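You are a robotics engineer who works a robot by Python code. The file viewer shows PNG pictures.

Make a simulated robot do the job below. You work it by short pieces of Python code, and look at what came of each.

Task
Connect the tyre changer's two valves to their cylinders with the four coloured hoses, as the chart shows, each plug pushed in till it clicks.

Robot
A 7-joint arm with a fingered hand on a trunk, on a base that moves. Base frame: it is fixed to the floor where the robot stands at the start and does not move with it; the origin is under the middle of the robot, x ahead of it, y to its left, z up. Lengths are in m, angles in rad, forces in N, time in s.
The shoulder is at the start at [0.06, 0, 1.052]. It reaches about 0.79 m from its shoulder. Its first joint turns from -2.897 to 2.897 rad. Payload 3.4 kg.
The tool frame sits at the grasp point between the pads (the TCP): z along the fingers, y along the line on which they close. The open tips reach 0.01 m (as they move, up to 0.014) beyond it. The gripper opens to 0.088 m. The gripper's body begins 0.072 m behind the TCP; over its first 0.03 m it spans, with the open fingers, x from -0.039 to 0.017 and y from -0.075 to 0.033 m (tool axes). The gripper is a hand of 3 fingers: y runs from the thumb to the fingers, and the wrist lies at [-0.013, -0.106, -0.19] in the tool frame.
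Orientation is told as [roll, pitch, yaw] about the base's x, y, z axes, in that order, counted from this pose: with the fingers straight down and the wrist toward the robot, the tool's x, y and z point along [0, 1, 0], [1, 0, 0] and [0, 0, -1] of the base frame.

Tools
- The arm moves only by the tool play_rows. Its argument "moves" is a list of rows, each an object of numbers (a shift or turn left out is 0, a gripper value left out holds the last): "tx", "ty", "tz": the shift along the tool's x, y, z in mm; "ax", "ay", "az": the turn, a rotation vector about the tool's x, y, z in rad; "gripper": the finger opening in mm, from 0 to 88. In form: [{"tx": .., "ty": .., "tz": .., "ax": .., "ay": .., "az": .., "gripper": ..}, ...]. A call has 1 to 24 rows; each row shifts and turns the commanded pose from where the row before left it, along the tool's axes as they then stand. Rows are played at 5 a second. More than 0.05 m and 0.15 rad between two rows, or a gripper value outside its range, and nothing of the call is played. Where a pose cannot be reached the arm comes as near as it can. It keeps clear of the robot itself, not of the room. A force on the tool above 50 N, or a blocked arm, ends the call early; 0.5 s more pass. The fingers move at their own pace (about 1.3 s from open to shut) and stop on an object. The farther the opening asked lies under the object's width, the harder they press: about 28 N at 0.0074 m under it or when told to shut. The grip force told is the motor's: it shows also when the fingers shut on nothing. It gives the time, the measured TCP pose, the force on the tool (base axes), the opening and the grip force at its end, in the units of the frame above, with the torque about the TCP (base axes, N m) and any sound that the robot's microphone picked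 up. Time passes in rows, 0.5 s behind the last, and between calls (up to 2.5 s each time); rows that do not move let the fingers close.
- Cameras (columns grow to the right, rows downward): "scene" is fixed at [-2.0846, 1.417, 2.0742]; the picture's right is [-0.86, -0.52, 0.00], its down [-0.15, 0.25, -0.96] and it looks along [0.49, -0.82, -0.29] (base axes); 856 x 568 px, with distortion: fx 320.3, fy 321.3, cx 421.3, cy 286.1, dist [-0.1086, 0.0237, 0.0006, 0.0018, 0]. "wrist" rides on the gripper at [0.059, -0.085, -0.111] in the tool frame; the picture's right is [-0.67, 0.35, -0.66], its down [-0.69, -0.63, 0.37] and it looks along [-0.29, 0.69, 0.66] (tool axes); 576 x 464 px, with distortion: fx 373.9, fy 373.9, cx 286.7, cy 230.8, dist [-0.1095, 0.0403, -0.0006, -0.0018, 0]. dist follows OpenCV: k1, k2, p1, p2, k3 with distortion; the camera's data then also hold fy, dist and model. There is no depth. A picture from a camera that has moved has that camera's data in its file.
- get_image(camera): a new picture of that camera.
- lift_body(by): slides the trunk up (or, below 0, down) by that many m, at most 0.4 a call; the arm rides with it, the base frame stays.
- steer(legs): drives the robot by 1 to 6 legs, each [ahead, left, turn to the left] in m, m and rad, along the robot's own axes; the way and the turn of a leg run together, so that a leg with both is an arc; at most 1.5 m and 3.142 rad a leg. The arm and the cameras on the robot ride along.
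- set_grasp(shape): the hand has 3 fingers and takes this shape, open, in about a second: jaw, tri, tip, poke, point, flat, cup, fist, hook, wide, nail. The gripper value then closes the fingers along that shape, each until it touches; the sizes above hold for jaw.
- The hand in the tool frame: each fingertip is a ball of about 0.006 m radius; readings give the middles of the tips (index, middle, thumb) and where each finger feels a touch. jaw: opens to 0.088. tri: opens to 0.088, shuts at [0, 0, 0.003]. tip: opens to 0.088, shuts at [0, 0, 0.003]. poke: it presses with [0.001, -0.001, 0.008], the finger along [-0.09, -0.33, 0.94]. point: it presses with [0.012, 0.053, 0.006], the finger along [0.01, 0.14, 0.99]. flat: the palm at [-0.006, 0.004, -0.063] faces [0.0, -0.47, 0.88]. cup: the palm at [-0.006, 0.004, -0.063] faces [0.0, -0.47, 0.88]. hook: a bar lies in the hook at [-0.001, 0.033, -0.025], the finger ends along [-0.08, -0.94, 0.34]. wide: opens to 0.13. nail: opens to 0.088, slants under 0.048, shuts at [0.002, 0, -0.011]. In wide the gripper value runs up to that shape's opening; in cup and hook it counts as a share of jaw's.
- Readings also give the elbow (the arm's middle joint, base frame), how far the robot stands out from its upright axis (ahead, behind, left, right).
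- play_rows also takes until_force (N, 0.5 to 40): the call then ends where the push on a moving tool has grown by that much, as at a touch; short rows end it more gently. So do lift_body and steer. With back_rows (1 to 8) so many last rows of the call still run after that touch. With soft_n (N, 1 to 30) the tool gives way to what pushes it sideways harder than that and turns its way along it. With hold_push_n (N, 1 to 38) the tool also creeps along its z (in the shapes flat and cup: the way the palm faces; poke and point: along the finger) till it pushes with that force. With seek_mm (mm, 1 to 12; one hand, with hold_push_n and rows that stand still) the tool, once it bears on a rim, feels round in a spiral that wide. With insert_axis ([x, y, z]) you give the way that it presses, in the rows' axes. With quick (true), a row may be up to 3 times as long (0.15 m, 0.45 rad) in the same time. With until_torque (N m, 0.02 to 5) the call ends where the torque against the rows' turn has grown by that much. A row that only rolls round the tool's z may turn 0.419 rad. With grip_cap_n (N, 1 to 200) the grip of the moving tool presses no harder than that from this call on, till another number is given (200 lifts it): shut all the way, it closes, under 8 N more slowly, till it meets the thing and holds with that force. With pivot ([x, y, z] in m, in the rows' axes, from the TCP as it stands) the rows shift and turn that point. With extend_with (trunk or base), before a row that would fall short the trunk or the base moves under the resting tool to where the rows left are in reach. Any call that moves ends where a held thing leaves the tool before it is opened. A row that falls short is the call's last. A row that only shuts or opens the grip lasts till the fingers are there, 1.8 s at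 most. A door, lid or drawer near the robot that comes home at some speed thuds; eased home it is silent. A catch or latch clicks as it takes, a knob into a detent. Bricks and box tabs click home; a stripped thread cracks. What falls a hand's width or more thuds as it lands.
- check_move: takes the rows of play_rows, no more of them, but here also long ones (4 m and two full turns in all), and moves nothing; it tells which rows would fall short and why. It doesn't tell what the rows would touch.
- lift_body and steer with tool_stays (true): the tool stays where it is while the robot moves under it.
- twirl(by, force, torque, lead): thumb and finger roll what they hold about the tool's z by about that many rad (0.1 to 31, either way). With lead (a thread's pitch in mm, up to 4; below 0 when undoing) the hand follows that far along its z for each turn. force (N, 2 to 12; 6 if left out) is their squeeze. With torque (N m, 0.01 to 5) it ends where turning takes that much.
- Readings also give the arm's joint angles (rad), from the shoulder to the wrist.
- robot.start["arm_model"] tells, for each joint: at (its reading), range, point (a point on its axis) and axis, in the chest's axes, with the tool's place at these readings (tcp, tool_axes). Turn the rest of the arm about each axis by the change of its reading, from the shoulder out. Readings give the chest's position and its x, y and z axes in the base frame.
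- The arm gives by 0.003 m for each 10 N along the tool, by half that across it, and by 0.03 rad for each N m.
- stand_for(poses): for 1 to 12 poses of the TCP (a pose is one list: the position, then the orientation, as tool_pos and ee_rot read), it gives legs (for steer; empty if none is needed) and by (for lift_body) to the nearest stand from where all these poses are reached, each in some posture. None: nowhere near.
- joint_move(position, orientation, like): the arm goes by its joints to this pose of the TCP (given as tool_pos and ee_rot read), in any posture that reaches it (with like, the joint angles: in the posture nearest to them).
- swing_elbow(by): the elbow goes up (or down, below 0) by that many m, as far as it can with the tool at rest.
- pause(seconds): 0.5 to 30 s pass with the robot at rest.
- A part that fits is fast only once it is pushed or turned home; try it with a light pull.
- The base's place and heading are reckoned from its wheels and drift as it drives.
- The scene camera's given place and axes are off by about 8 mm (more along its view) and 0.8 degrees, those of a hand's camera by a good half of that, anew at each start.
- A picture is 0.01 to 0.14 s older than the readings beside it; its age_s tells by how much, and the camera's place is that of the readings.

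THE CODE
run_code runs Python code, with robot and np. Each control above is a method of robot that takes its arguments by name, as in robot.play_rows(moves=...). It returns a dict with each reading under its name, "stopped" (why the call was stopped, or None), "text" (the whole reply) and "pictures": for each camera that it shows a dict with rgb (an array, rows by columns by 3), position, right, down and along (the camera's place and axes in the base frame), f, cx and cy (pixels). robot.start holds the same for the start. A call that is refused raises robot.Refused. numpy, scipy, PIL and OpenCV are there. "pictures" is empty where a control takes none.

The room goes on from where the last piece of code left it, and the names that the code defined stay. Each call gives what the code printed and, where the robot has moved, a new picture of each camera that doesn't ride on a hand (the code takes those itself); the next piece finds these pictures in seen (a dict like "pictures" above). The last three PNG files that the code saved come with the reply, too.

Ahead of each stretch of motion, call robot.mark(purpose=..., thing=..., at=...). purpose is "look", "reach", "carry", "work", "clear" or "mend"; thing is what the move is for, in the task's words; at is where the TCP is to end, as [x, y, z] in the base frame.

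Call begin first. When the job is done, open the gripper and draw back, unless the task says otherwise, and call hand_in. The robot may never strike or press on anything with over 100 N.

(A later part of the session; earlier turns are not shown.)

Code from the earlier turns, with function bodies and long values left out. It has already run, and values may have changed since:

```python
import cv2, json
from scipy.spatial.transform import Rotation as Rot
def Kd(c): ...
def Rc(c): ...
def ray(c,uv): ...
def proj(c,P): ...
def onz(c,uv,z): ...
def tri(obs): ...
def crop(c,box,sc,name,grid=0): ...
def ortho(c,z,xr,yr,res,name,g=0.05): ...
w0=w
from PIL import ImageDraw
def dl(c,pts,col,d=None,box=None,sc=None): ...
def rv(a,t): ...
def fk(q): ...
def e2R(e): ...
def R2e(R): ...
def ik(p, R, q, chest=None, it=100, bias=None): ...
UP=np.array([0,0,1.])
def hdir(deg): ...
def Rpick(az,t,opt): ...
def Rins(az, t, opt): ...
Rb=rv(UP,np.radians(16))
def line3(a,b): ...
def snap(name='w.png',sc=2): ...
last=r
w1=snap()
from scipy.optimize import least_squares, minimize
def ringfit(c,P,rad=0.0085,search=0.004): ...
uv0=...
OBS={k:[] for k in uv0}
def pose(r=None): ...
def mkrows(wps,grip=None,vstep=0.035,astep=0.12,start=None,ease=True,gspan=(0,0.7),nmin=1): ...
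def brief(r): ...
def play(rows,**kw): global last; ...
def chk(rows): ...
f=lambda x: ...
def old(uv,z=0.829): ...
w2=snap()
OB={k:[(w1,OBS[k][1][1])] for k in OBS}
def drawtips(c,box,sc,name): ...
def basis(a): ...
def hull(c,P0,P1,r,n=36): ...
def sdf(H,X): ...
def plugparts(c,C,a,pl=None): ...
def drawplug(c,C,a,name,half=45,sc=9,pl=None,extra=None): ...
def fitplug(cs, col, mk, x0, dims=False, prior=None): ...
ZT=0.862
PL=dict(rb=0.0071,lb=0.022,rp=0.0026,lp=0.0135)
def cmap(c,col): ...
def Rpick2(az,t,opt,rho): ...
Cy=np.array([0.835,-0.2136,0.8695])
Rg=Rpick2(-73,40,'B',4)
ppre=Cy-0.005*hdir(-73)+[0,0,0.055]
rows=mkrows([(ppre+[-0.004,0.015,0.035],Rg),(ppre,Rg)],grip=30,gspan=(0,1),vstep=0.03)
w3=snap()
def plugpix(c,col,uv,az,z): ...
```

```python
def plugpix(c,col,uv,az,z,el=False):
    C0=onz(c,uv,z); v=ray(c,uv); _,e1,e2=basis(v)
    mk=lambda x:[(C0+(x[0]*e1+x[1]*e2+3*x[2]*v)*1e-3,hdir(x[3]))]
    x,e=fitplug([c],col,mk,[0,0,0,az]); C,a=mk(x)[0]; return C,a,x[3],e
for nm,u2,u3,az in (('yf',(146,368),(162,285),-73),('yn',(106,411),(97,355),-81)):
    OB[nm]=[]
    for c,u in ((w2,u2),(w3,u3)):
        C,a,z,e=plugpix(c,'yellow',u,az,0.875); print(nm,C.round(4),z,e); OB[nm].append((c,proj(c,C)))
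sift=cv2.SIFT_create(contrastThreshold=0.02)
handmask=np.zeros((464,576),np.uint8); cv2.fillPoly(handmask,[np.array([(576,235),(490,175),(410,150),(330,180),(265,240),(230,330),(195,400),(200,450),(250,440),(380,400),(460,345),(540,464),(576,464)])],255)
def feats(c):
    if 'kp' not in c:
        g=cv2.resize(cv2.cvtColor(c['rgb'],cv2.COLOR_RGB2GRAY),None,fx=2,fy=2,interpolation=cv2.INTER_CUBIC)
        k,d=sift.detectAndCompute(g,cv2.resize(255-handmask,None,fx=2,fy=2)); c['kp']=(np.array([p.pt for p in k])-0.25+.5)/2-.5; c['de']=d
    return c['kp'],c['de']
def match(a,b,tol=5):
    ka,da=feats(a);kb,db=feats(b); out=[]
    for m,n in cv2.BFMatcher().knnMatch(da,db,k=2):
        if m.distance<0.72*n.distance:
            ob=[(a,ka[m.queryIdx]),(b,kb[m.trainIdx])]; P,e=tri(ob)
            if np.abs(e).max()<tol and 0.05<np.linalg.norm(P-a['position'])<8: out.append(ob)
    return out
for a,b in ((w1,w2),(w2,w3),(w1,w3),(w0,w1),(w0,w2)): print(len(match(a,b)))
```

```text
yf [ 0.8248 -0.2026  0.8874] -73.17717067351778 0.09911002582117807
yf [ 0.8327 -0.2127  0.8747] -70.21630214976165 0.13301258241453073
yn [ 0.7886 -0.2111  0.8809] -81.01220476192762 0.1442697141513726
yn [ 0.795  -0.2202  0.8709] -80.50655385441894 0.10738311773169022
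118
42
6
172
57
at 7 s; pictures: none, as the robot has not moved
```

```python
def corr(c,m,d=None,b=None):
    R=Rc(c); p=np.array(c['position'],float)
    p=p+R.T@(m[:3]*1e-3); R=Rot.from_rotvec(m[3:]*1e-3).as_matrix().T@R
    if d is not None: p=p+d[:3]*1e-3; R=R@Rot.from_rotvec(d[3:]*1e-3).as_matrix().T
    if b is not None: Q=rv(UP,b[2]*1e-3); p=Q@p+np.r_[b[:2],0]*1e-3; R=R@Q.T
    o=dict(c); o.update(position=p,right=R[0],down=R[1],along=R[2]); return o
def nray(c,uv):
    return ray(c,uv)@Rc(c).T
MATCH={}
def getm(a,b):
    k=(id(a),id(b))
    if k not in MATCH:
        m=match(a,b)
        MATCH[k]=(nray(a,np.array([o[0][1] for o in m])),nray(b,np.array([o[1][1] for o in m]))) if len(m)>=8 else None
    return MATCH[k]
TIPOBS=[]
def BA(pics,pairs,sp=0.7,sr=2.0,tips=True,x0=None,verbose=True):
    idx={id(c):i for i,c in enumerate(pics)}; n=len(pics)
    tracks={k:[(idx[id(c)],nray(c,u)) for c,u in v if id(c) in idx] for k,v in OB.items()}; tracks={k:v for k,v in tracks.items() if len(v)>1}
    prs=[(idx[id(a)],idx[id(b)],getm(a,b)) for a,b in pairs]; prs=[p for p in prs if p[2] is not None]
    def cams(x): return [corr(c,x[:6],x[9+6*i:15+6*i],x[6:9] if c is w0 else None) for i,c in enumerate(pics)]
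    def res(x,ret=False):
        cs=cams(x); Rs=[np.array([c['right'],c['down'],c['along']]) for c in cs]; ps=[c['position'] for c in cs]; out=[];PP={}
        for k,v in tracks.items():
            vs=[u@Rs[i] for i,u in v]; wt=np.ones(len(v))
            for _ in range(2):
                A=np.zeros((3,3));b=np.zeros(3)
                for (i,u),d_,w_ in zip(v,vs,wt): M=(np.eye(3)-np.outer(d_,d_))*w_;A+=M;b+=M@ps[i]
                P=np.linalg.solve(A,b); wt=np.array([1/((P-ps[i])**2).sum() for i,u in v])
            PP[k]=P
            for (i,u),d_ in zip(v,vs): e=P-ps[i]; out.append(np.cross(e/np.linalg.norm(e),d_)*374/(0.3 if k in uv0 else 0.6))
        n1=sum(map(len,out))
        for i,j,(a,b) in prs:
            A=a@Rs[i];B=b@Rs[j];t=ps[j]-ps[i];t=t/np.linalg.norm(t); ca=np.cross(t,A);cb=np.cross(t,B)
            out.append((ca*B).sum(1)/np.sqrt((ca**2).sum(1)+(cb**2).sum(1))*374/0.5)
        n2=sum(map(len,out))
        zs=[PP[k][2] for k in ('p1','p2','p3','p4') if k in PP]; out.append((np.array(zs)-np.mean(zs))/3e-4)
        zs=[PP[k][2] for k in 'ABCD' if k in PP]; out.append((np.array(zs)-np.mean(zs))/3e-4)
        if tips:
            for c,Pw,u in TIPOBS: out.append((proj(corr(c,x[:6]),Pw)-u)/3.0)
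        out.append(x[:3]/3);out.append(x[3:6]/6);out.append(x[6:9]/50)
        out.append((x[9:].reshape(-1,6)/np.r_[[sp]*3,[sr]*3]).ravel())
        r=np.concatenate(out)
        if ret: return PP,np.sqrt(np.mean(r[:n1]**2)),np.median(np.abs(r[n1:n2])) if n2>n1 else 0
        r[:n2]=np.sign(r[:n2])*np.sqrt(4*np.log1p(r[:n2]**2/4))
        return r
    x=np.zeros(9+6*n); x[6:8]=[-10,-8]
    if x0 is not None: x[:min(len(x0),len(x))]=x0[:len(x)]
    o=least_squares(res,x,max_nfev=40); x=o.x; PP,e1,e2=res(x,True)
    cov=np.linalg.inv(o.jac.T@o.jac)
    if verbose:
        print('mount',x[:6].round(1),'+-',np.sqrt(np.diag(cov))[:6].round(1),'base',x[6:9].round(1),'err',round(e1,2),round(e2,2)); print(x[9:].reshape(-1,6).round(1))
        for k,P in PP.items(): print(k,P.round(4),(Rb.T@P).round(4))
    return x,PP,cams(x)
for k in uv0: 
    if not any(c is w0 for c,u in OB[k]): OB[k].append(OBS[k][0])
for c,us in ((w2,[(287,259),(306.5,279),(256.5,342.5)]),(w1,[(306.3,220.5),(323,240),(225,419)])):
    p,R=pose(c['r'])
    for t,u in zip(c['r']['fingertips'],us): TIPOBS.append((c,p+R@np.array(t),np.array(u)))
PAIRS=[(w1,w2),(w2,w3),(w0,w1),(w0,w2)]
xb,PP,cs=BA([w0,w1,w2,w3],PAIRS,tips=False)
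xb,PP,cs=BA([w0,w1,w2,w3],PAIRS,tips=True)
```

```text
mount [ 2.1 -1.2 -2.5  0.7  6.8 -1.1] +- [2.3 2.8 2.5 3.1 2.5 3.5] base [  9.5   2.9 -12.5] err 0.16 0.2
[[ 0.   0.   0.1 -1.2 -1.  -0. ]
 [-0.2 -0.2 -0.1  0.3  0.7 -0.7]
 [ 0.2 -0.1  0.2 -0.8 -0.1  0.6]
 [-0.   0.3 -0.2  0.9  0.2  0.1]]
p1 [0.8668 0.0904 0.9095] [ 0.8581 -0.1521  0.9095]
p2 [0.8803 0.0411 0.9097] [ 0.8575 -0.2032  0.9097]
p3 [ 0.9203 -0.0999  0.9095] [ 0.8571 -0.3497  0.9095]
p4 [ 0.9341 -0.1494  0.9096] [ 0.8567 -0.4011  0.9096]
A [0.9551 0.1552 0.9313] [ 0.9609 -0.1141  0.9313]
B [0.9871 0.0412 0.9314] [ 0.9602 -0.2325  0.9314]
C [ 1.0115 -0.0444  0.9313] [ 0.96   -0.3214  0.9313]
D [ 1.0434 -0.1587  0.9314] [ 0.9593 -0.4401  0.9314]
yf [ 0.8361 -0.2131  0.8748] [ 0.7449 -0.4353  0.8748]
yn [ 0.7949 -0.2183  0.8735] [ 0.7039 -0.4289  0.8735]
plateFR [ 0.9158 -0.2493  0.8733] [ 0.8116 -0.492   0.8733]
mount [-2.1 -1.7 -4.4  1.7  6.2 -2.7] +- [0.6 0.8 1.5 2.9 2.4 3.3] base [  6.    1.4 -12.6] err 0.16 0.2
[[ 0.   0.   0.1 -1.3 -1.2 -0. ]
 [ 0.1 -0.5 -0.  -0.1  0.7 -0.7]
 [ 0.1 -0.1  0.3 -0.8 -0.4  0.6]
 [-0.2  0.6 -0.3  1.1  0.4  0.3]]
p1 [0.8644 0.0937 0.9051] [ 0.8568 -0.1482  0.9051]
p2 [0.8781 0.0441 0.9054] [ 0.8563 -0.1997  0.9054]
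p3 [ 0.9189 -0.098   0.9051] [ 0.8563 -0.3474  0.9051]
p4 [ 0.9329 -0.1478  0.9052] [ 0.856  -0.3992  0.9052]
A [0.9533 0.1593 0.9271] [ 0.9603 -0.1097  0.9271]
B [0.9859 0.0445 0.9272] [ 0.9599 -0.229   0.9272]
C [ 1.0106 -0.0417  0.9271] [ 0.9599 -0.3187  0.9271]
D [ 1.0431 -0.1569  0.9272] [ 0.9594 -0.4384  0.9272]
yf [ 0.834  -0.2121  0.8704] [ 0.7433 -0.4338  0.8704]
yn [ 0.7925 -0.2173  0.8693] [ 0.7019 -0.4274  0.8693]
plateFR [ 0.9145 -0.2485  0.8687] [ 0.8106 -0.491   0.8687]
at 7 s; pictures: none, as the robot has not moved
```

```python
MNT=xb[:6].copy()
def cc(c): return corr(c,MNT)
mk=lambda x:[(PP['yf']+x[:3]*1e-3,hdir(x[3])*np.cos(np.radians(x[4]))+UP*np.sin(np.radians(x[4])))]*2
x,e=fitplug(cs[2:],'yellow',mk,[0,0,0,-72,0],dims=True); print(x.round(2),e)
Cy,ay=mk(x)[0]; azy=x[3]
PL=dict(zip(('rb','lb','rp','lp'),x[5:]*1e-3))
Rg=Rpick2(azy,40,'B',4)
tips=np.array([[0.0055,0.013,0.003],[-0.0092,0.013,0.003],[0,-0.0135,0.0025]])
print('tips along a, up',(tips@Rg.T@hdir(azy)).round(4),(tips@Rg.T)[:,2].round(4))
pg=Cy-0.005*hdir(azy); pg[2]=0.863+0.006-(tips@Rg.T)[:,2].min(); print(pg)
rows=mkrows([(pg+[0,0,0.008],Rg)],vstep=0.014)
chk(rows); play(rows); w4=snap()
```

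```text
[  0.42  -0.15  -0.45 -74.25   5.3    7.42  22.07   2.86  13.  ] 0.13156499154707357
tips along a, up [-0.0023  0.009   0.0016] [-0.0049  0.0045 -0.0029]
[ 0.83309101 -0.20744705  0.87391242]
6 every row is in reach
fingertips at the last pose, as now bent (base frame): [[0.851, -0.2, 0.878], [0.853, -0.211, 0.887], [0.811, -0.215, 0.878]]
stopped None
time_s 8.8
tool_pos [0.8326, -0.2096, 0.8816]
ee_rot [-0.704, -0.073, 0.274]
contact_force [0.9, 0.0, -0.2]
moment [0.01, 0.04, -0.03]
finger_gap 0.0295
grasp_force 0.0
fingertips [[0.0042, 0.0211, 0.0025], [-0.0096, 0.0209, 0.0033], [0.0001, -0.0226, 0.0026]]
joint angles [0.927, 0.3, 0.651, 2.482, -2.457, 0.696, 1.751]
elbow [0.5322, -0.1761, 1.2927]
   joints allow a turn about the tool's z of: [1.92, -0.524]
   robot x, y, heading: [0.3829, -0.1507, 0.276]
   chest position: [0.3783, -0.147, 1.0505]
at 9 s; pictures: scene, w.png
```

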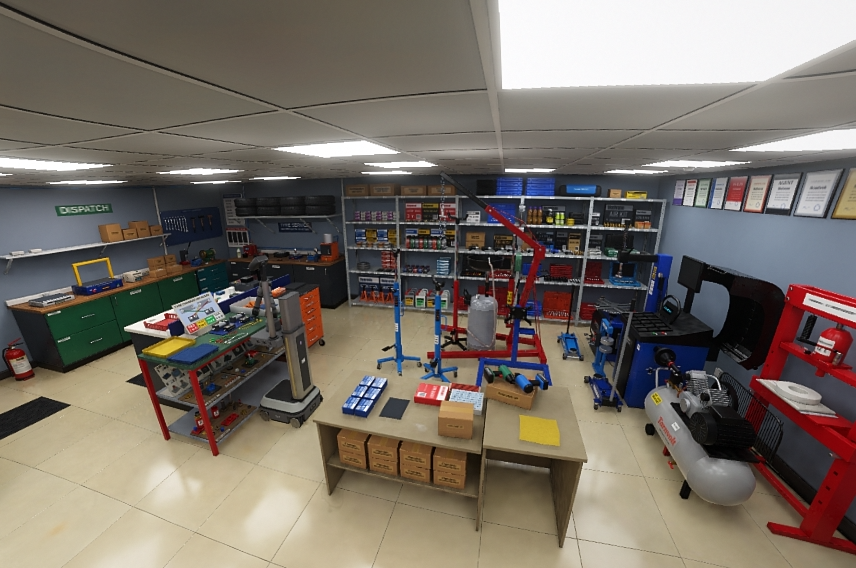

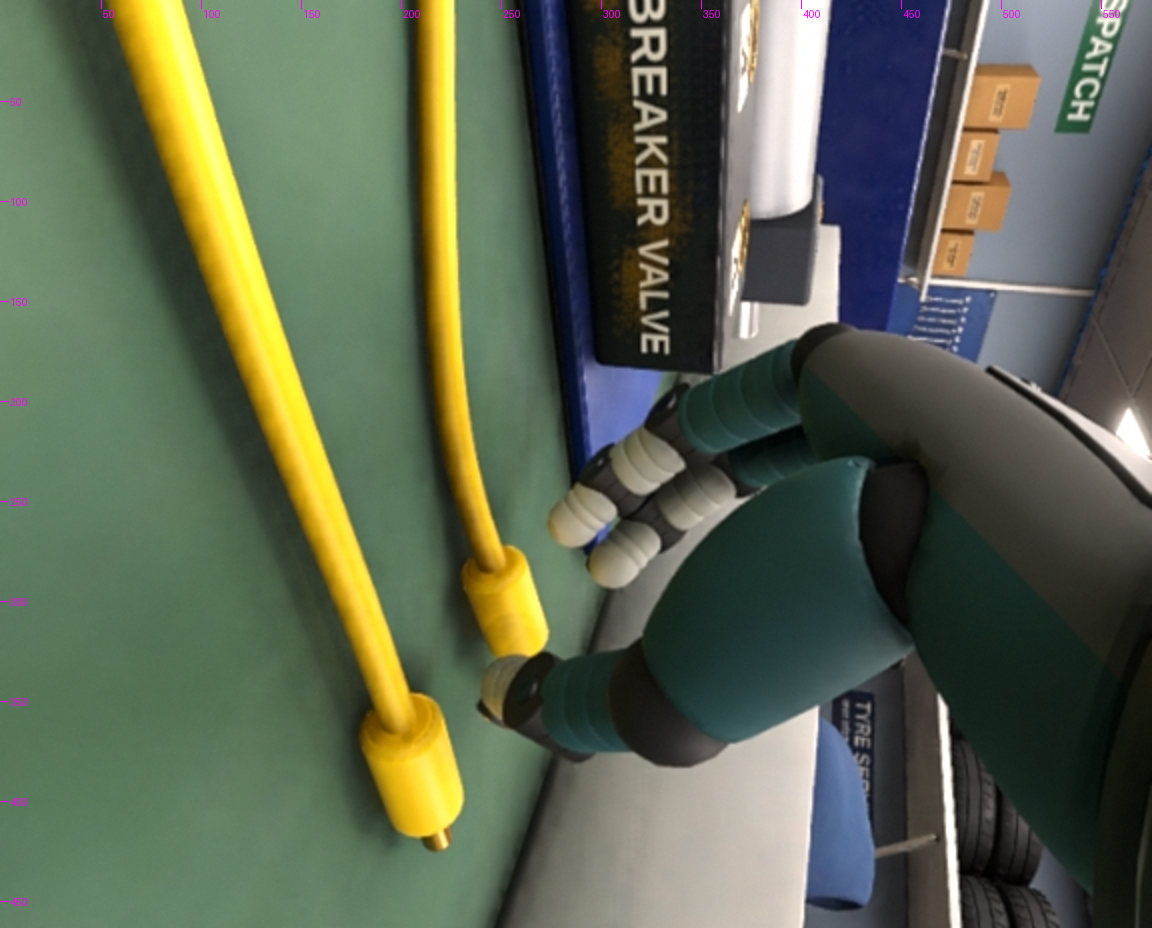

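```python
w0['r']=robot.start
for c in (w0,w1,w2,w3,w4):
    p,R=pose(c['r']); M=Rc(c)@R
    if c is w0: M0=M
    print((R.T@(c['position']-p)*1e3).round(1),(Rot.from_matrix(M0.T@M).as_rotvec()*1e3).round(1))
print(pg+[0,0,0.008],R2e(Rg))
drawplug(cc(w4),Cy,ay,'a.png',60,8)
C,a,z,e=plugpix(cc(w4),'yellow',(205,382),-81,0.869); print(C,z,e); drawplug(cc(w4),PP['yn'],hdir(-81),'b.png',60,8)
```

```text
[  60.5  -83.9 -110.2] [0. 0. 0.]
[  59.3  -84.3 -110.9] [-1.8  3.2  1.5]
[  57.6  -85.4 -110.1] [ 0.4  1.1 -1. ]
[  57.1  -84.8 -111. ] [-0.6  4.2  0.1]
[  59.4  -83.  -111.9] [-2.4 -1.3 -0.3]
[ 0.83309101 -0.20744705  0.88191242] [-0.6981317  -0.06981317  0.27494991]
[ 0.79571884 -0.22002509  0.8664611 ] -80.34252324231767 0.1233650102299915
at 9 s; pictures: a.png, b.png
```

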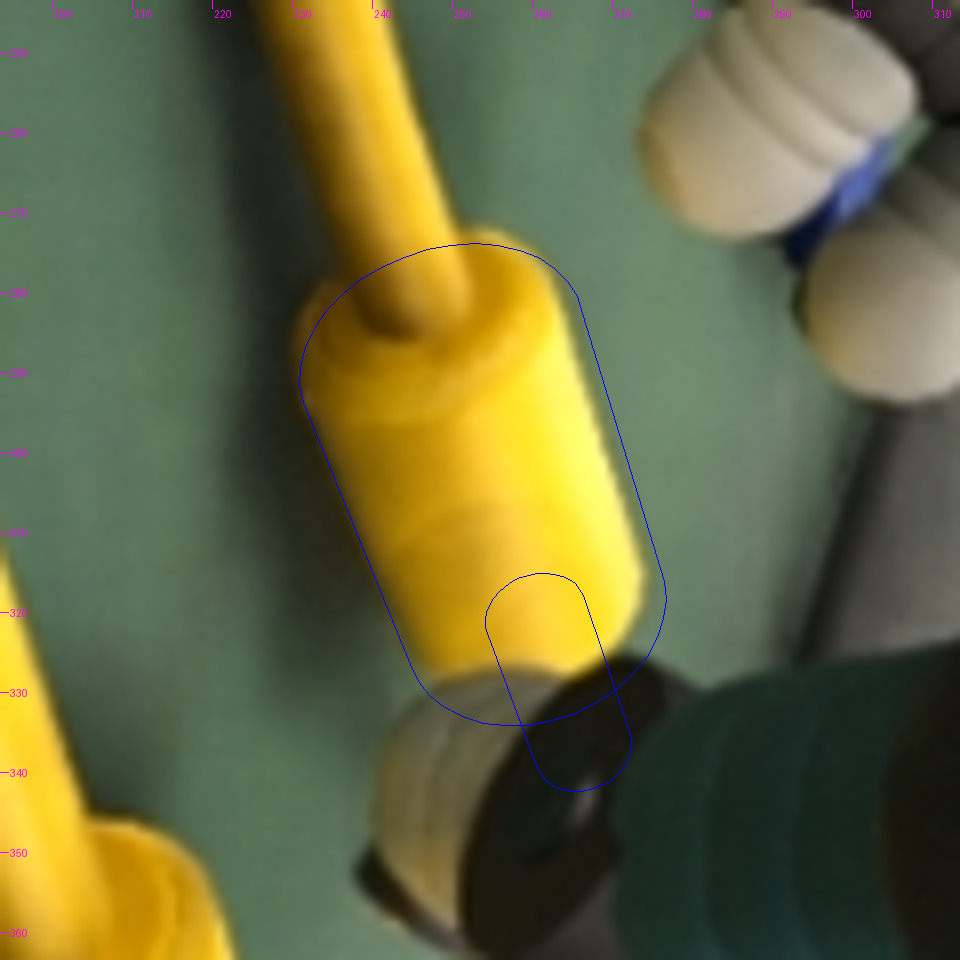

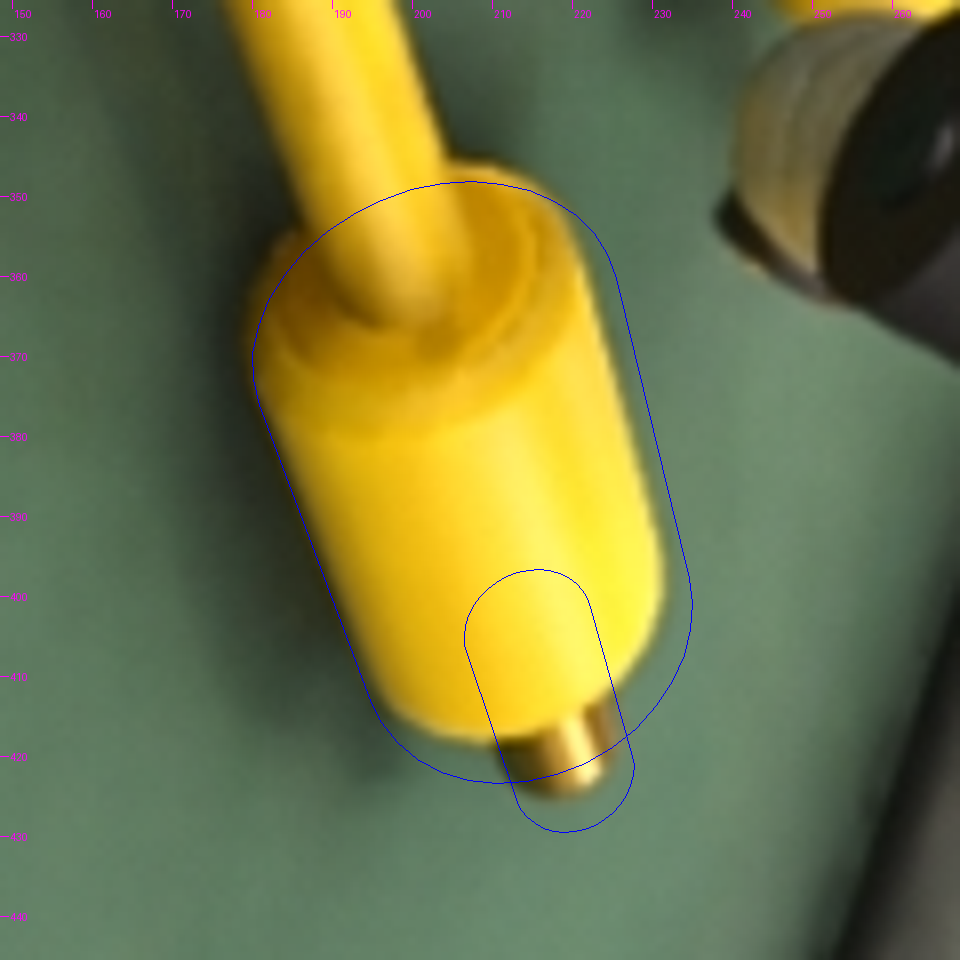

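```python
MP=np.array([0.0589,-0.0846,-0.1109])
MR=Rot.from_matrix([Rc(c)@pose(c['r'])[1] for c in (w0,w1,w2,w3,w4)]).mean().as_matrix()
def campose(c):
    R=Rc(c).T@MR; return c['position']-R@MP,R
def fused(c,w=0.65):
    p1,R1=campose(c);p2,R2=pose(c['r'])
    return w*p1+(1-w)*p2,Rot.from_matrix([R1,R2]).mean([w,1-w]).as_matrix()
def linrows(R,steps,grip=None):
    out=[]
    for s in steps:
        d=R.T@np.array(s,float)*1e3; row=dict(tx=float(d[0]),ty=float(d[1]),tz=float(d[2]))
        if grip is not None: row['gripper']=float(grip)
        out.append(row)
    return out
print(campose(w4)[0],fused(w4)[0])
p,R=fused(w4)
pg=Cy-0.0047*hdir(azy); dxy=(pg-p)*[1,1,0]; print(dxy)
rows=linrows(R,[dxy+[0,0,-0.003]]+[[0,0,-0.0012]]*8)
play(rows,until_force=2.0); w5=snap(); print(fused(w5)[0])
```

```text
[ 0.83369787 -0.20820465  0.88177743] [ 0.83331362 -0.20869302  0.88171533]
[-0.00014115  0.00095724 -0.        ]
stopped stopped in row 9: the force on the tool changed by as much as was asked; the commanded pose now lies on the row's line, as far along as the tool got
time_s 11.3
tool_pos [0.8325, -0.2076, 0.8717]
ee_rot [-0.704, -0.073, 0.274]
contact_force [-0.1, -0.6, 2.2]
moment [-0.02, -0.02, 0.01]
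finger_gap 0.0295
grasp_force 0.1
fingertips [[0.0042, 0.0211, 0.0025], [-0.0096, 0.0209, 0.0033], [0.0001, -0.0226, 0.0026]]
joint angles [0.916, 0.353, 0.644, 2.478, -2.478, 0.742, 1.759]
elbow [0.5424, -0.1803, 1.2888]
   touch: [[0.0078, 0.0219, 0.0103], -, [0.0039, -0.025, 0.01]]
   joints allow a turn about the tool's z of: [1.745, -0.524]
   robot x, y, heading: [0.3829, -0.1507, 0.276]
   chest position: [0.3782, -0.147, 1.0505]
   stopped in row 9: the force on the tool changed by as much as was asked; the commanded pose now lies on the row's line, as far along as the tool got
[ 0.83283917 -0.20674847  0.8723825 ]
at 11 s; pictures: scene, w.png
```

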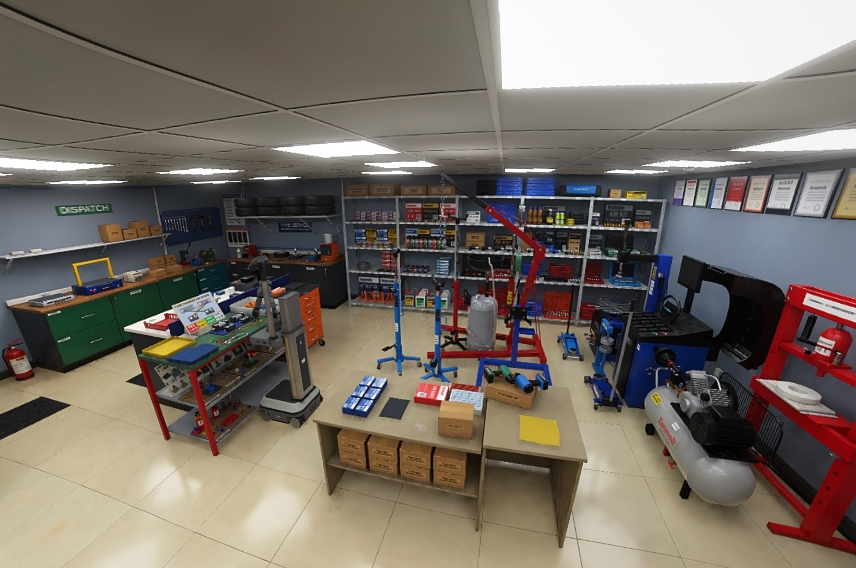

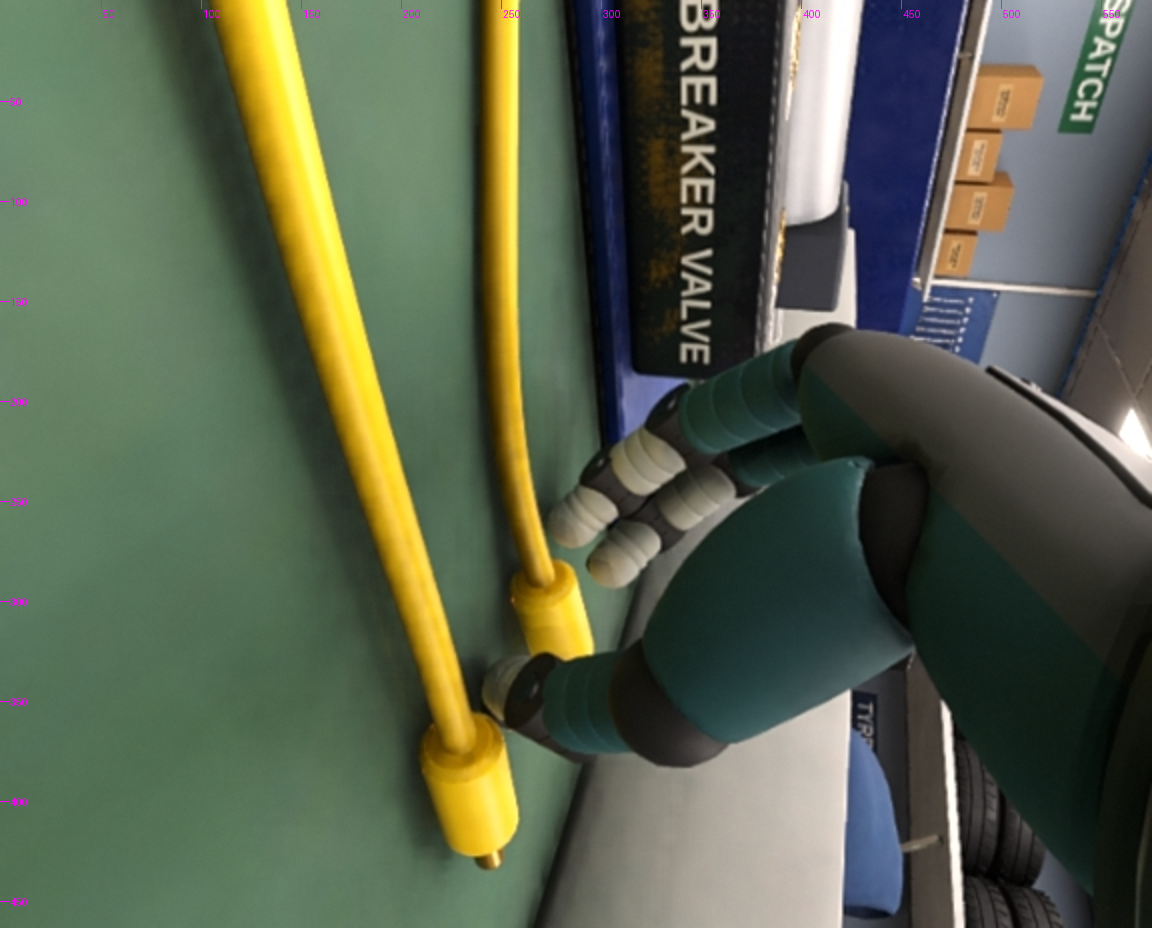

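```python
ZT=0.861
p,R=fused(w5)
robot.mark(purpose='reach',thing='yellow hose plug',at=p.tolist())
rows=linrows(R,[[0,0,0.0007]])+[dict(gripper=0.0),dict(gripper=0.0)]
play(rows); w6=snap(); print(fused(w6)[0])
crop(w6,(210,230,350,380),7,'a.png',10)
```

```text
stopped None
time_s 13.4
tool_pos [0.8295, -0.2059, 0.8722]
ee_rot [-0.704, -0.073, 0.272]
contact_force [0.4, 0.2, 0.9]
moment [0.02, -0.02, 0.03]
finger_gap 0.0043
grasp_force 28.5
fingertips [[0.0037, -0.0053, -0.0035], [-0.0074, 0.0069, 0.0032], [-0.0044, 0.0037, -0.0029]]
joint angles [0.916, 0.346, 0.644, 2.484, -2.477, 0.74, 1.761]
elbow [0.542, -0.1813, 1.2891]
   mean force: [0.17, -0.25, 1.9]
   joints allow a turn about the tool's z of: [1.745, -0.524]
   robot x, y, heading: [0.3829, -0.1507, 0.276]
   chest position: [0.3778, -0.1469, 1.0506]
[ 0.830218   -0.20659703  0.87283787]
at 13 s; pictures: scene, w.png, a.png
```

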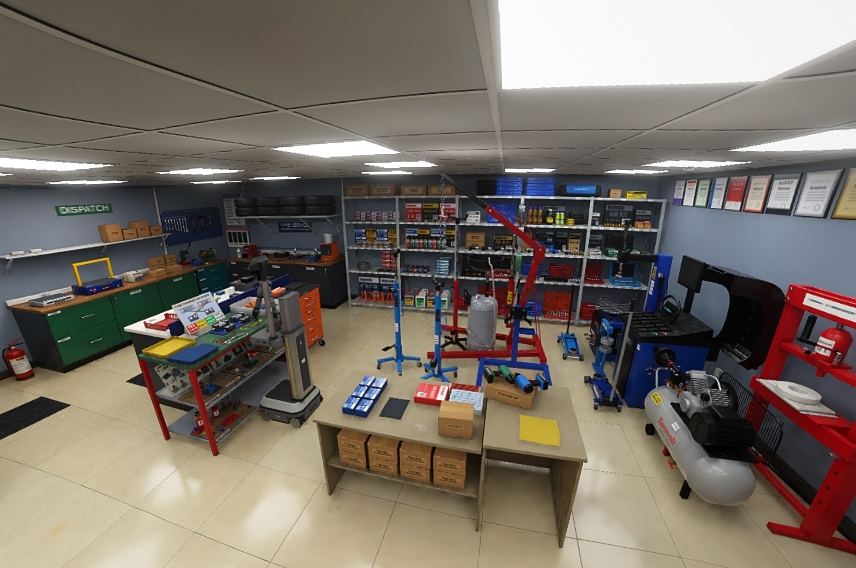

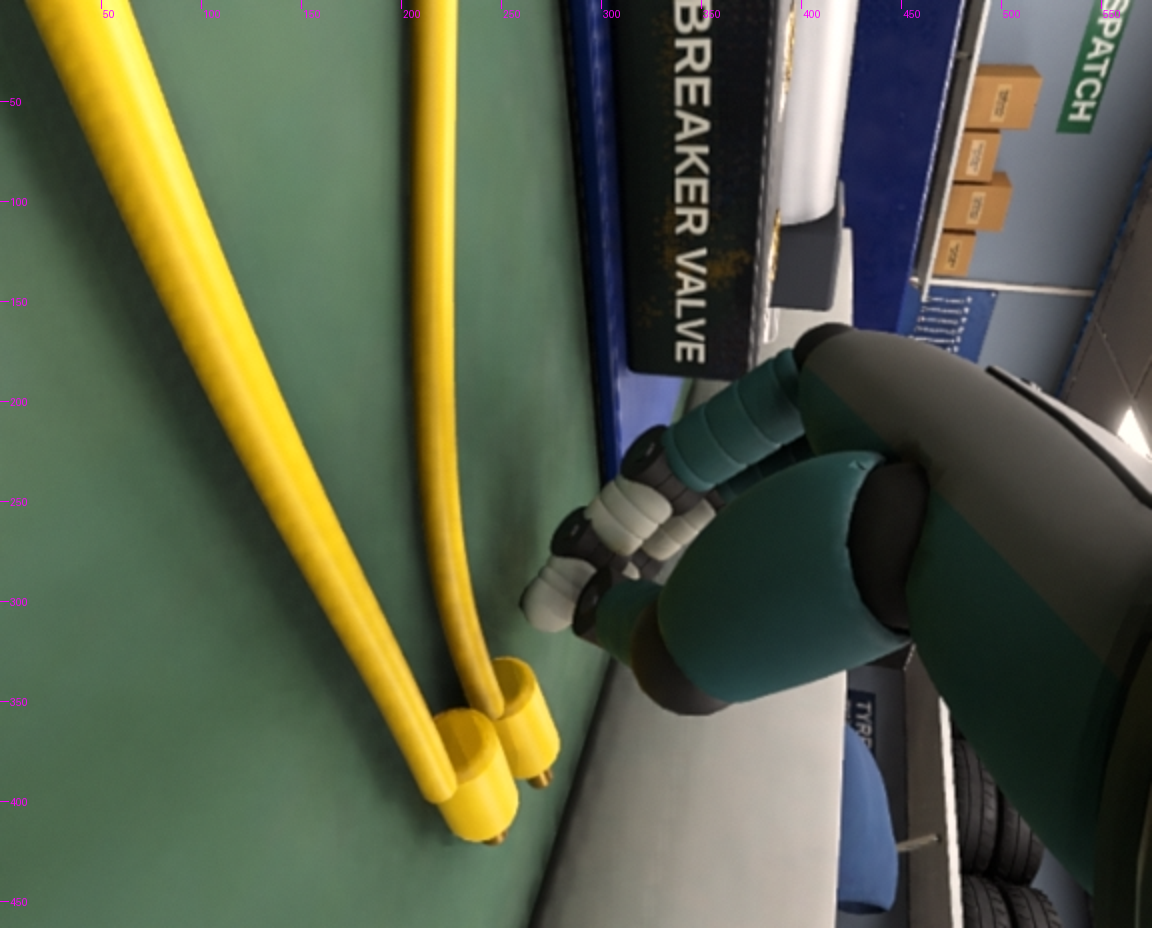

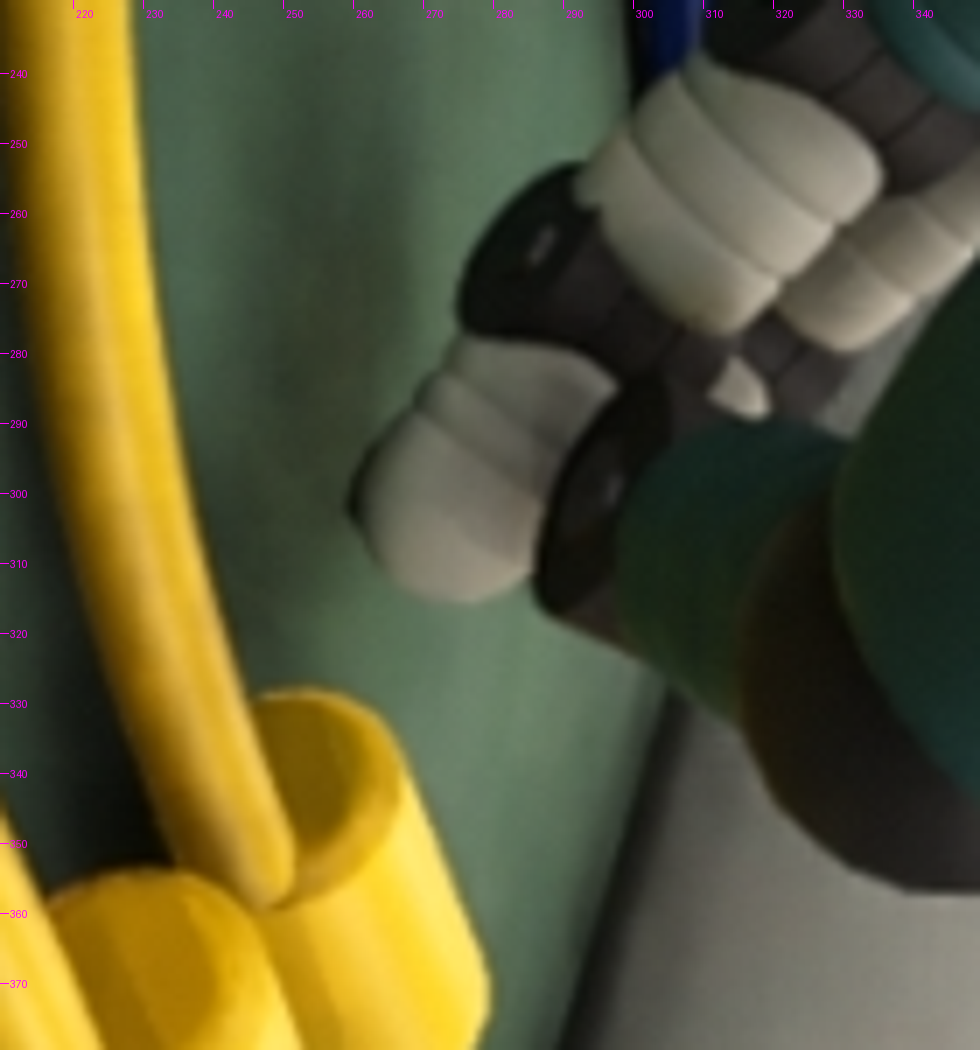

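```python
w7=snap(); crop(w7,(170,290,320,440),7,'a.png',10)
print(last['text'])
```

```text
time_s: 13.4
tool_pos: [0.8295, -0.2059, 0.8722]
ee_rot: [-0.704, -0.073, 0.272]
contact_force: [0.4, 0.2, 0.9]
mean force: [0.17, -0.25, 1.9]
moment: [0.02, -0.02, 0.03]
finger_gap: 0.0043
grasp_force: 28.5
shape: jaw
fingertips: [[0.0037, -0.0053, -0.0035], [-0.0074, 0.0069, 0.0032], [-0.0044, 0.0037, -0.0029]]
joint angles: [0.916, 0.346, 0.644, 2.484, -2.477, 0.74, 1.761]
elbow: [0.542, -0.1813, 1.2891]
joints allow a turn about the tool's z of: [1.745, -0.524]
trunk travel left (down, up): [-0.525, 0.065]
robot x, y, heading: [0.3829, -0.1507, 0.276]
stands out: [0.457, 0.273, 0.261, 0.277]
chest position: [0.3778, -0.1469, 1.0506]
chest axes: [[0.9613, 0.2757, 0.0008], [-0.2757, 0.9613, -0.0006], [-0.0009, 0.0003, 1.0]]
at 14 s; pictures: w.png, a.png
```

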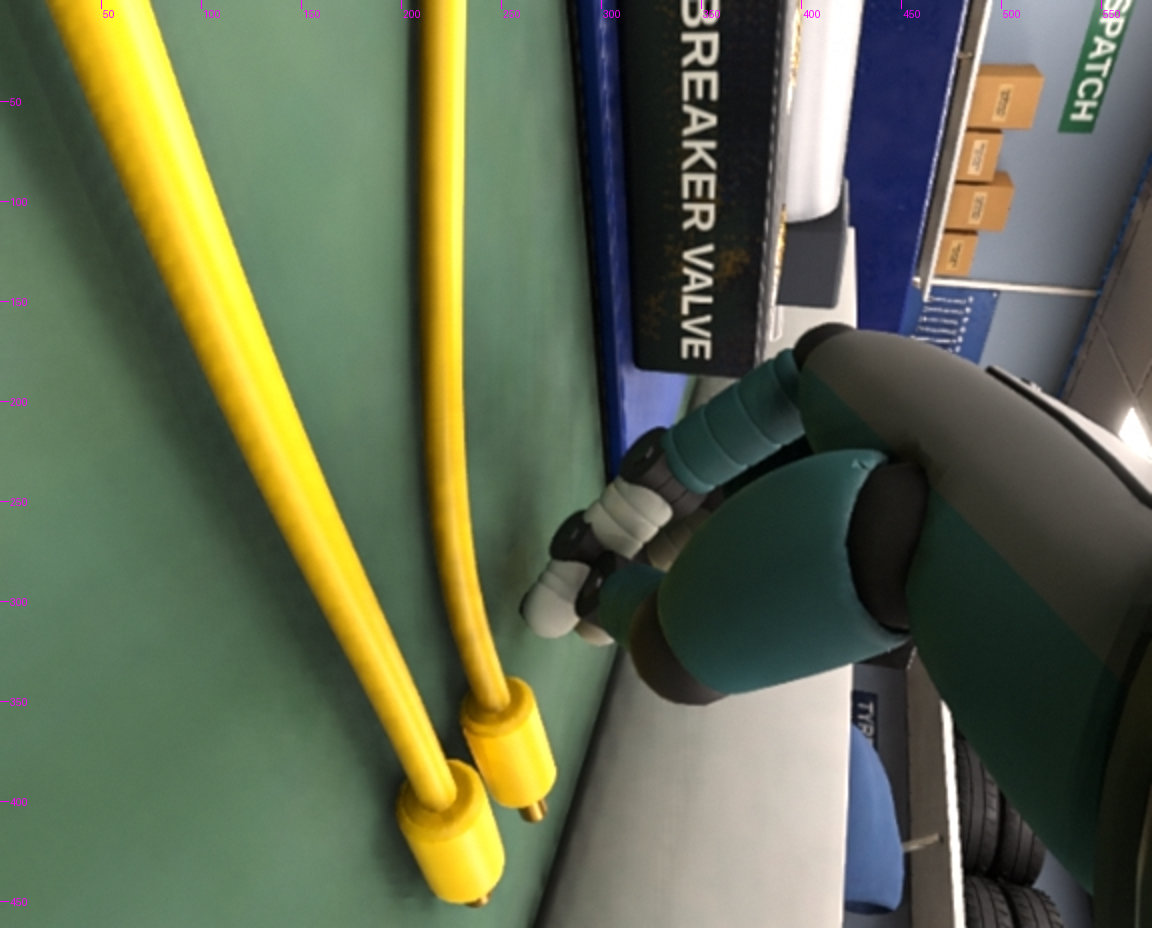

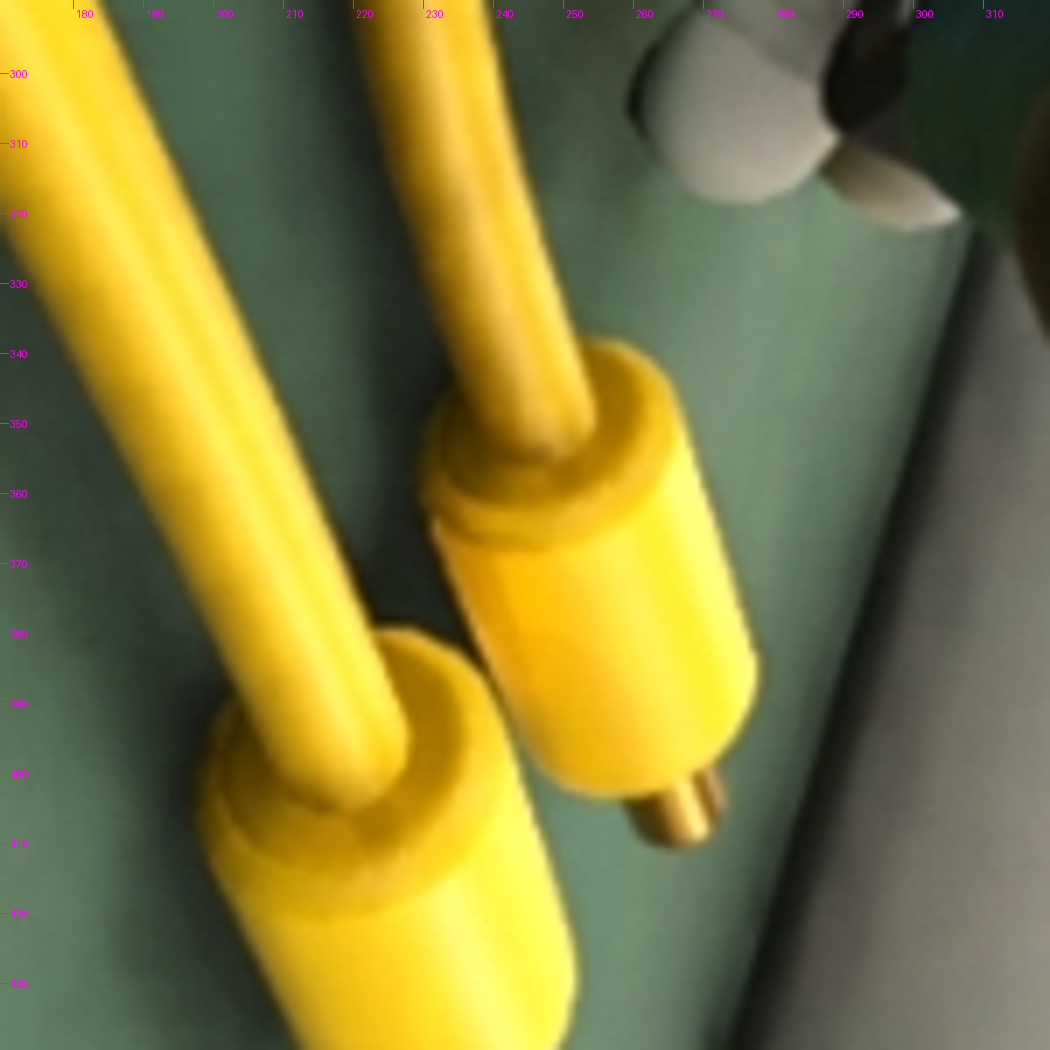

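```python
PL=dict(rb=0.0072,lb=0.0215,rp=0.0027,lp=0.0135)
def plugz(c,col,uv,az,z=None,name=None):
    z=z or ZT+0.007
    C0=onz(c,uv,z); mk=lambda x:[(C0+np.r_[x[:2],0]*1e-3,hdir(x[2]))]
    x,e=fitplug([c],col,mk,[0,0,az]); C,a=mk(x)[0]
    if name: drawplug(c,C,a,name,60,7)
    return C,x[2],e
c=cc(w7)
print(plugz(c,'yellow',(254,371),-80,name='a.png'),plugpix(c,'yellow',(254,371),-80,0.868))
print(plugz(c,'yellow',(225,415),-85,name='b.png'),plugpix(c,'yellow',(225,415),-85,0.868))
print(fused(w7),campose(w7)[0])
```

```text
(array([ 0.80911894, -0.22691687,  0.868     ]), np.float64(-75.61280951958514), np.float64(0.4954223935221748)) (array([ 0.80196448, -0.21875168,  0.87160982]), array([ 0.28602214, -0.95822301,  0.        ]), np.float64(-73.38004370870111), np.float64(0.3950513178619659))
(array([ 0.78494128, -0.22260813,  0.868     ]), np.float64(-77.66183427992287), np.float64(0.27016845519625726)) (array([ 0.76699624, -0.18359515,  0.8801708 ]), array([ 0.00678081, -0.99997701,  0.        ]), np.float64(-89.61148544110505), np.float64(0.4578725824766059))
(array([ 0.8308843 , -0.20731868,  0.87207504]), array([[-0.15999132,  0.96038287,  0.22818306],
       [ 0.74723418,  0.26887868, -0.60773788],
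       [-0.64501461,  0.0732734 , -0.76064917]])) [ 0.83162969 -0.20808258  0.87200775]
at 14 s; pictures: a.png, b.png
```

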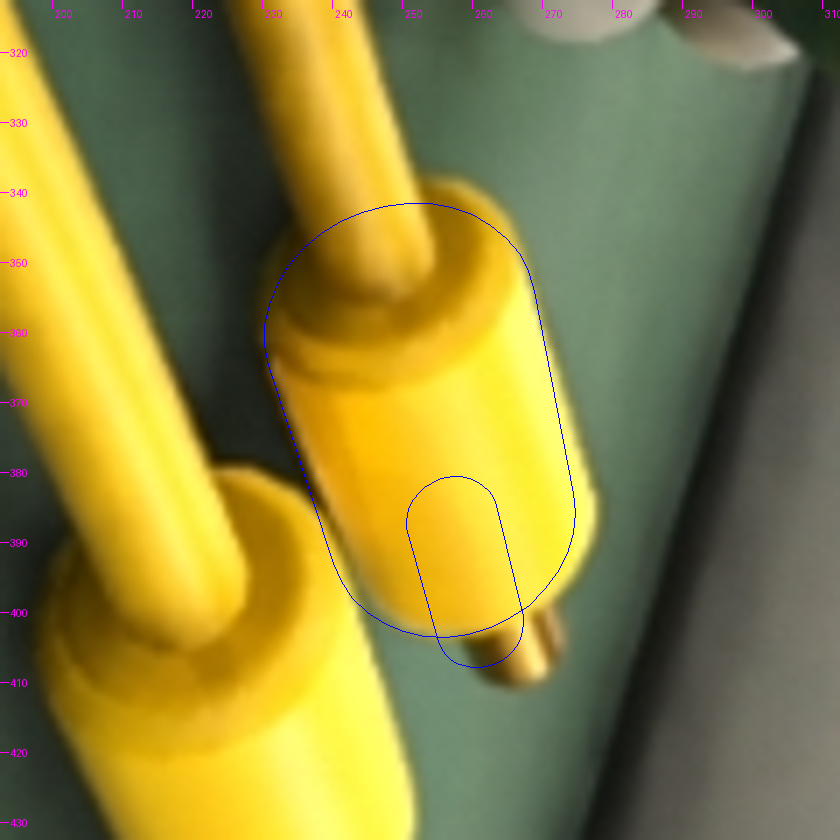

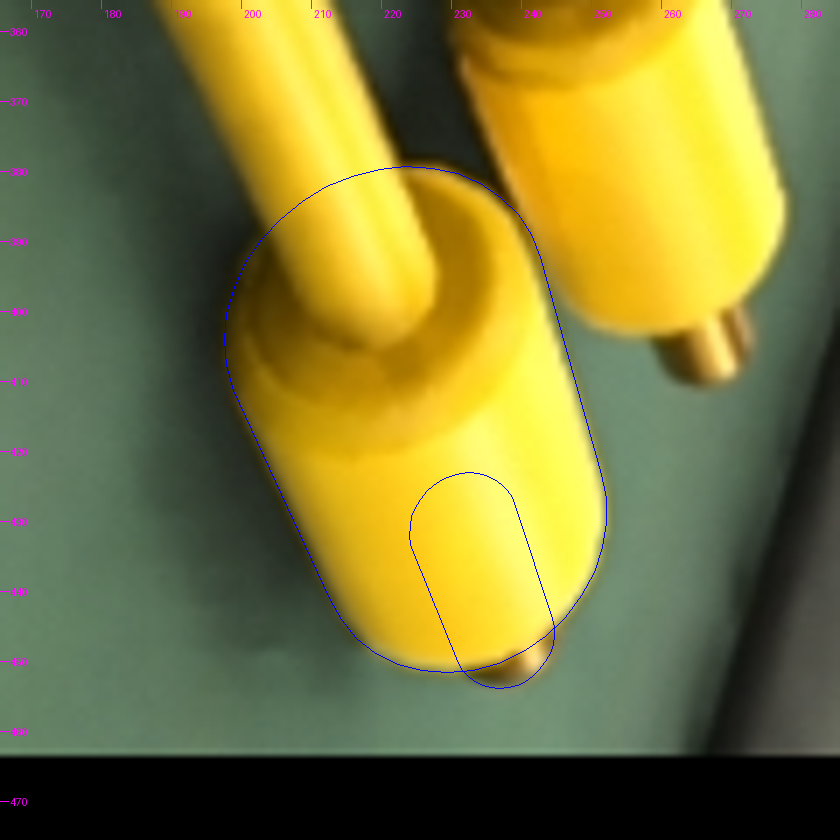

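```python
Cy=np.array([0.807,-0.225,0.868]); azy=-72
Rg=Rpick2(azy,25,'B',3)
a=hdir(azy); nrm=np.cross(UP,a)
ppre=Cy+0.016*a+0.008*nrm+[0,0,0.04]
p,R=fused(w7)
rows=mkrows([(p+[0,0,0.018],R),(ppre,Rg)],grip=26,gspan=(0.35,1),start=(p,R),vstep=0.02,astep=0.08)
chk(rows)
robot.mark(purpose='mend',thing='yellow hose plug',at=Cy.tolist())
play(rows); w8=snap(); print(fused(w8)[0],ppre)
```

```text
7 every row is in reach
fingertips at the last pose, as now bent (base frame): [[0.812, -0.234, 0.908], [0.825, -0.246, 0.911], [0.827, -0.234, 0.913]]
stopped None
time_s 15.6
tool_pos [0.8185, -0.2357, 0.9081]
ee_rot [-0.435, -0.045, 0.314]
contact_force [0.7, -0.1, 0.5]
moment [-0.01, 0.0, 0.03]
finger_gap 0.0257
grasp_force 0.1
fingertips [[0.0044, 0.0194, 0.003], [-0.0091, 0.0185, 0.0029], [-0.0011, -0.0202, 0.0015]]
joint angles [1.74, 0.176, 1.194, 2.438, -2.882, 0.166, 2.073]
elbow [0.4749, -0.1854, 1.3049]
   joints allow a turn about the tool's z of: [2.269, -5.585]
   robot x, y, heading: [0.3829, -0.1507, 0.276]
   chest position: [0.3782, -0.1471, 1.0507]
[ 0.81871469 -0.23628201  0.90840882] [ 0.81955272 -0.23774477  0.908     ]
at 16 s; pictures: scene, w.png
```

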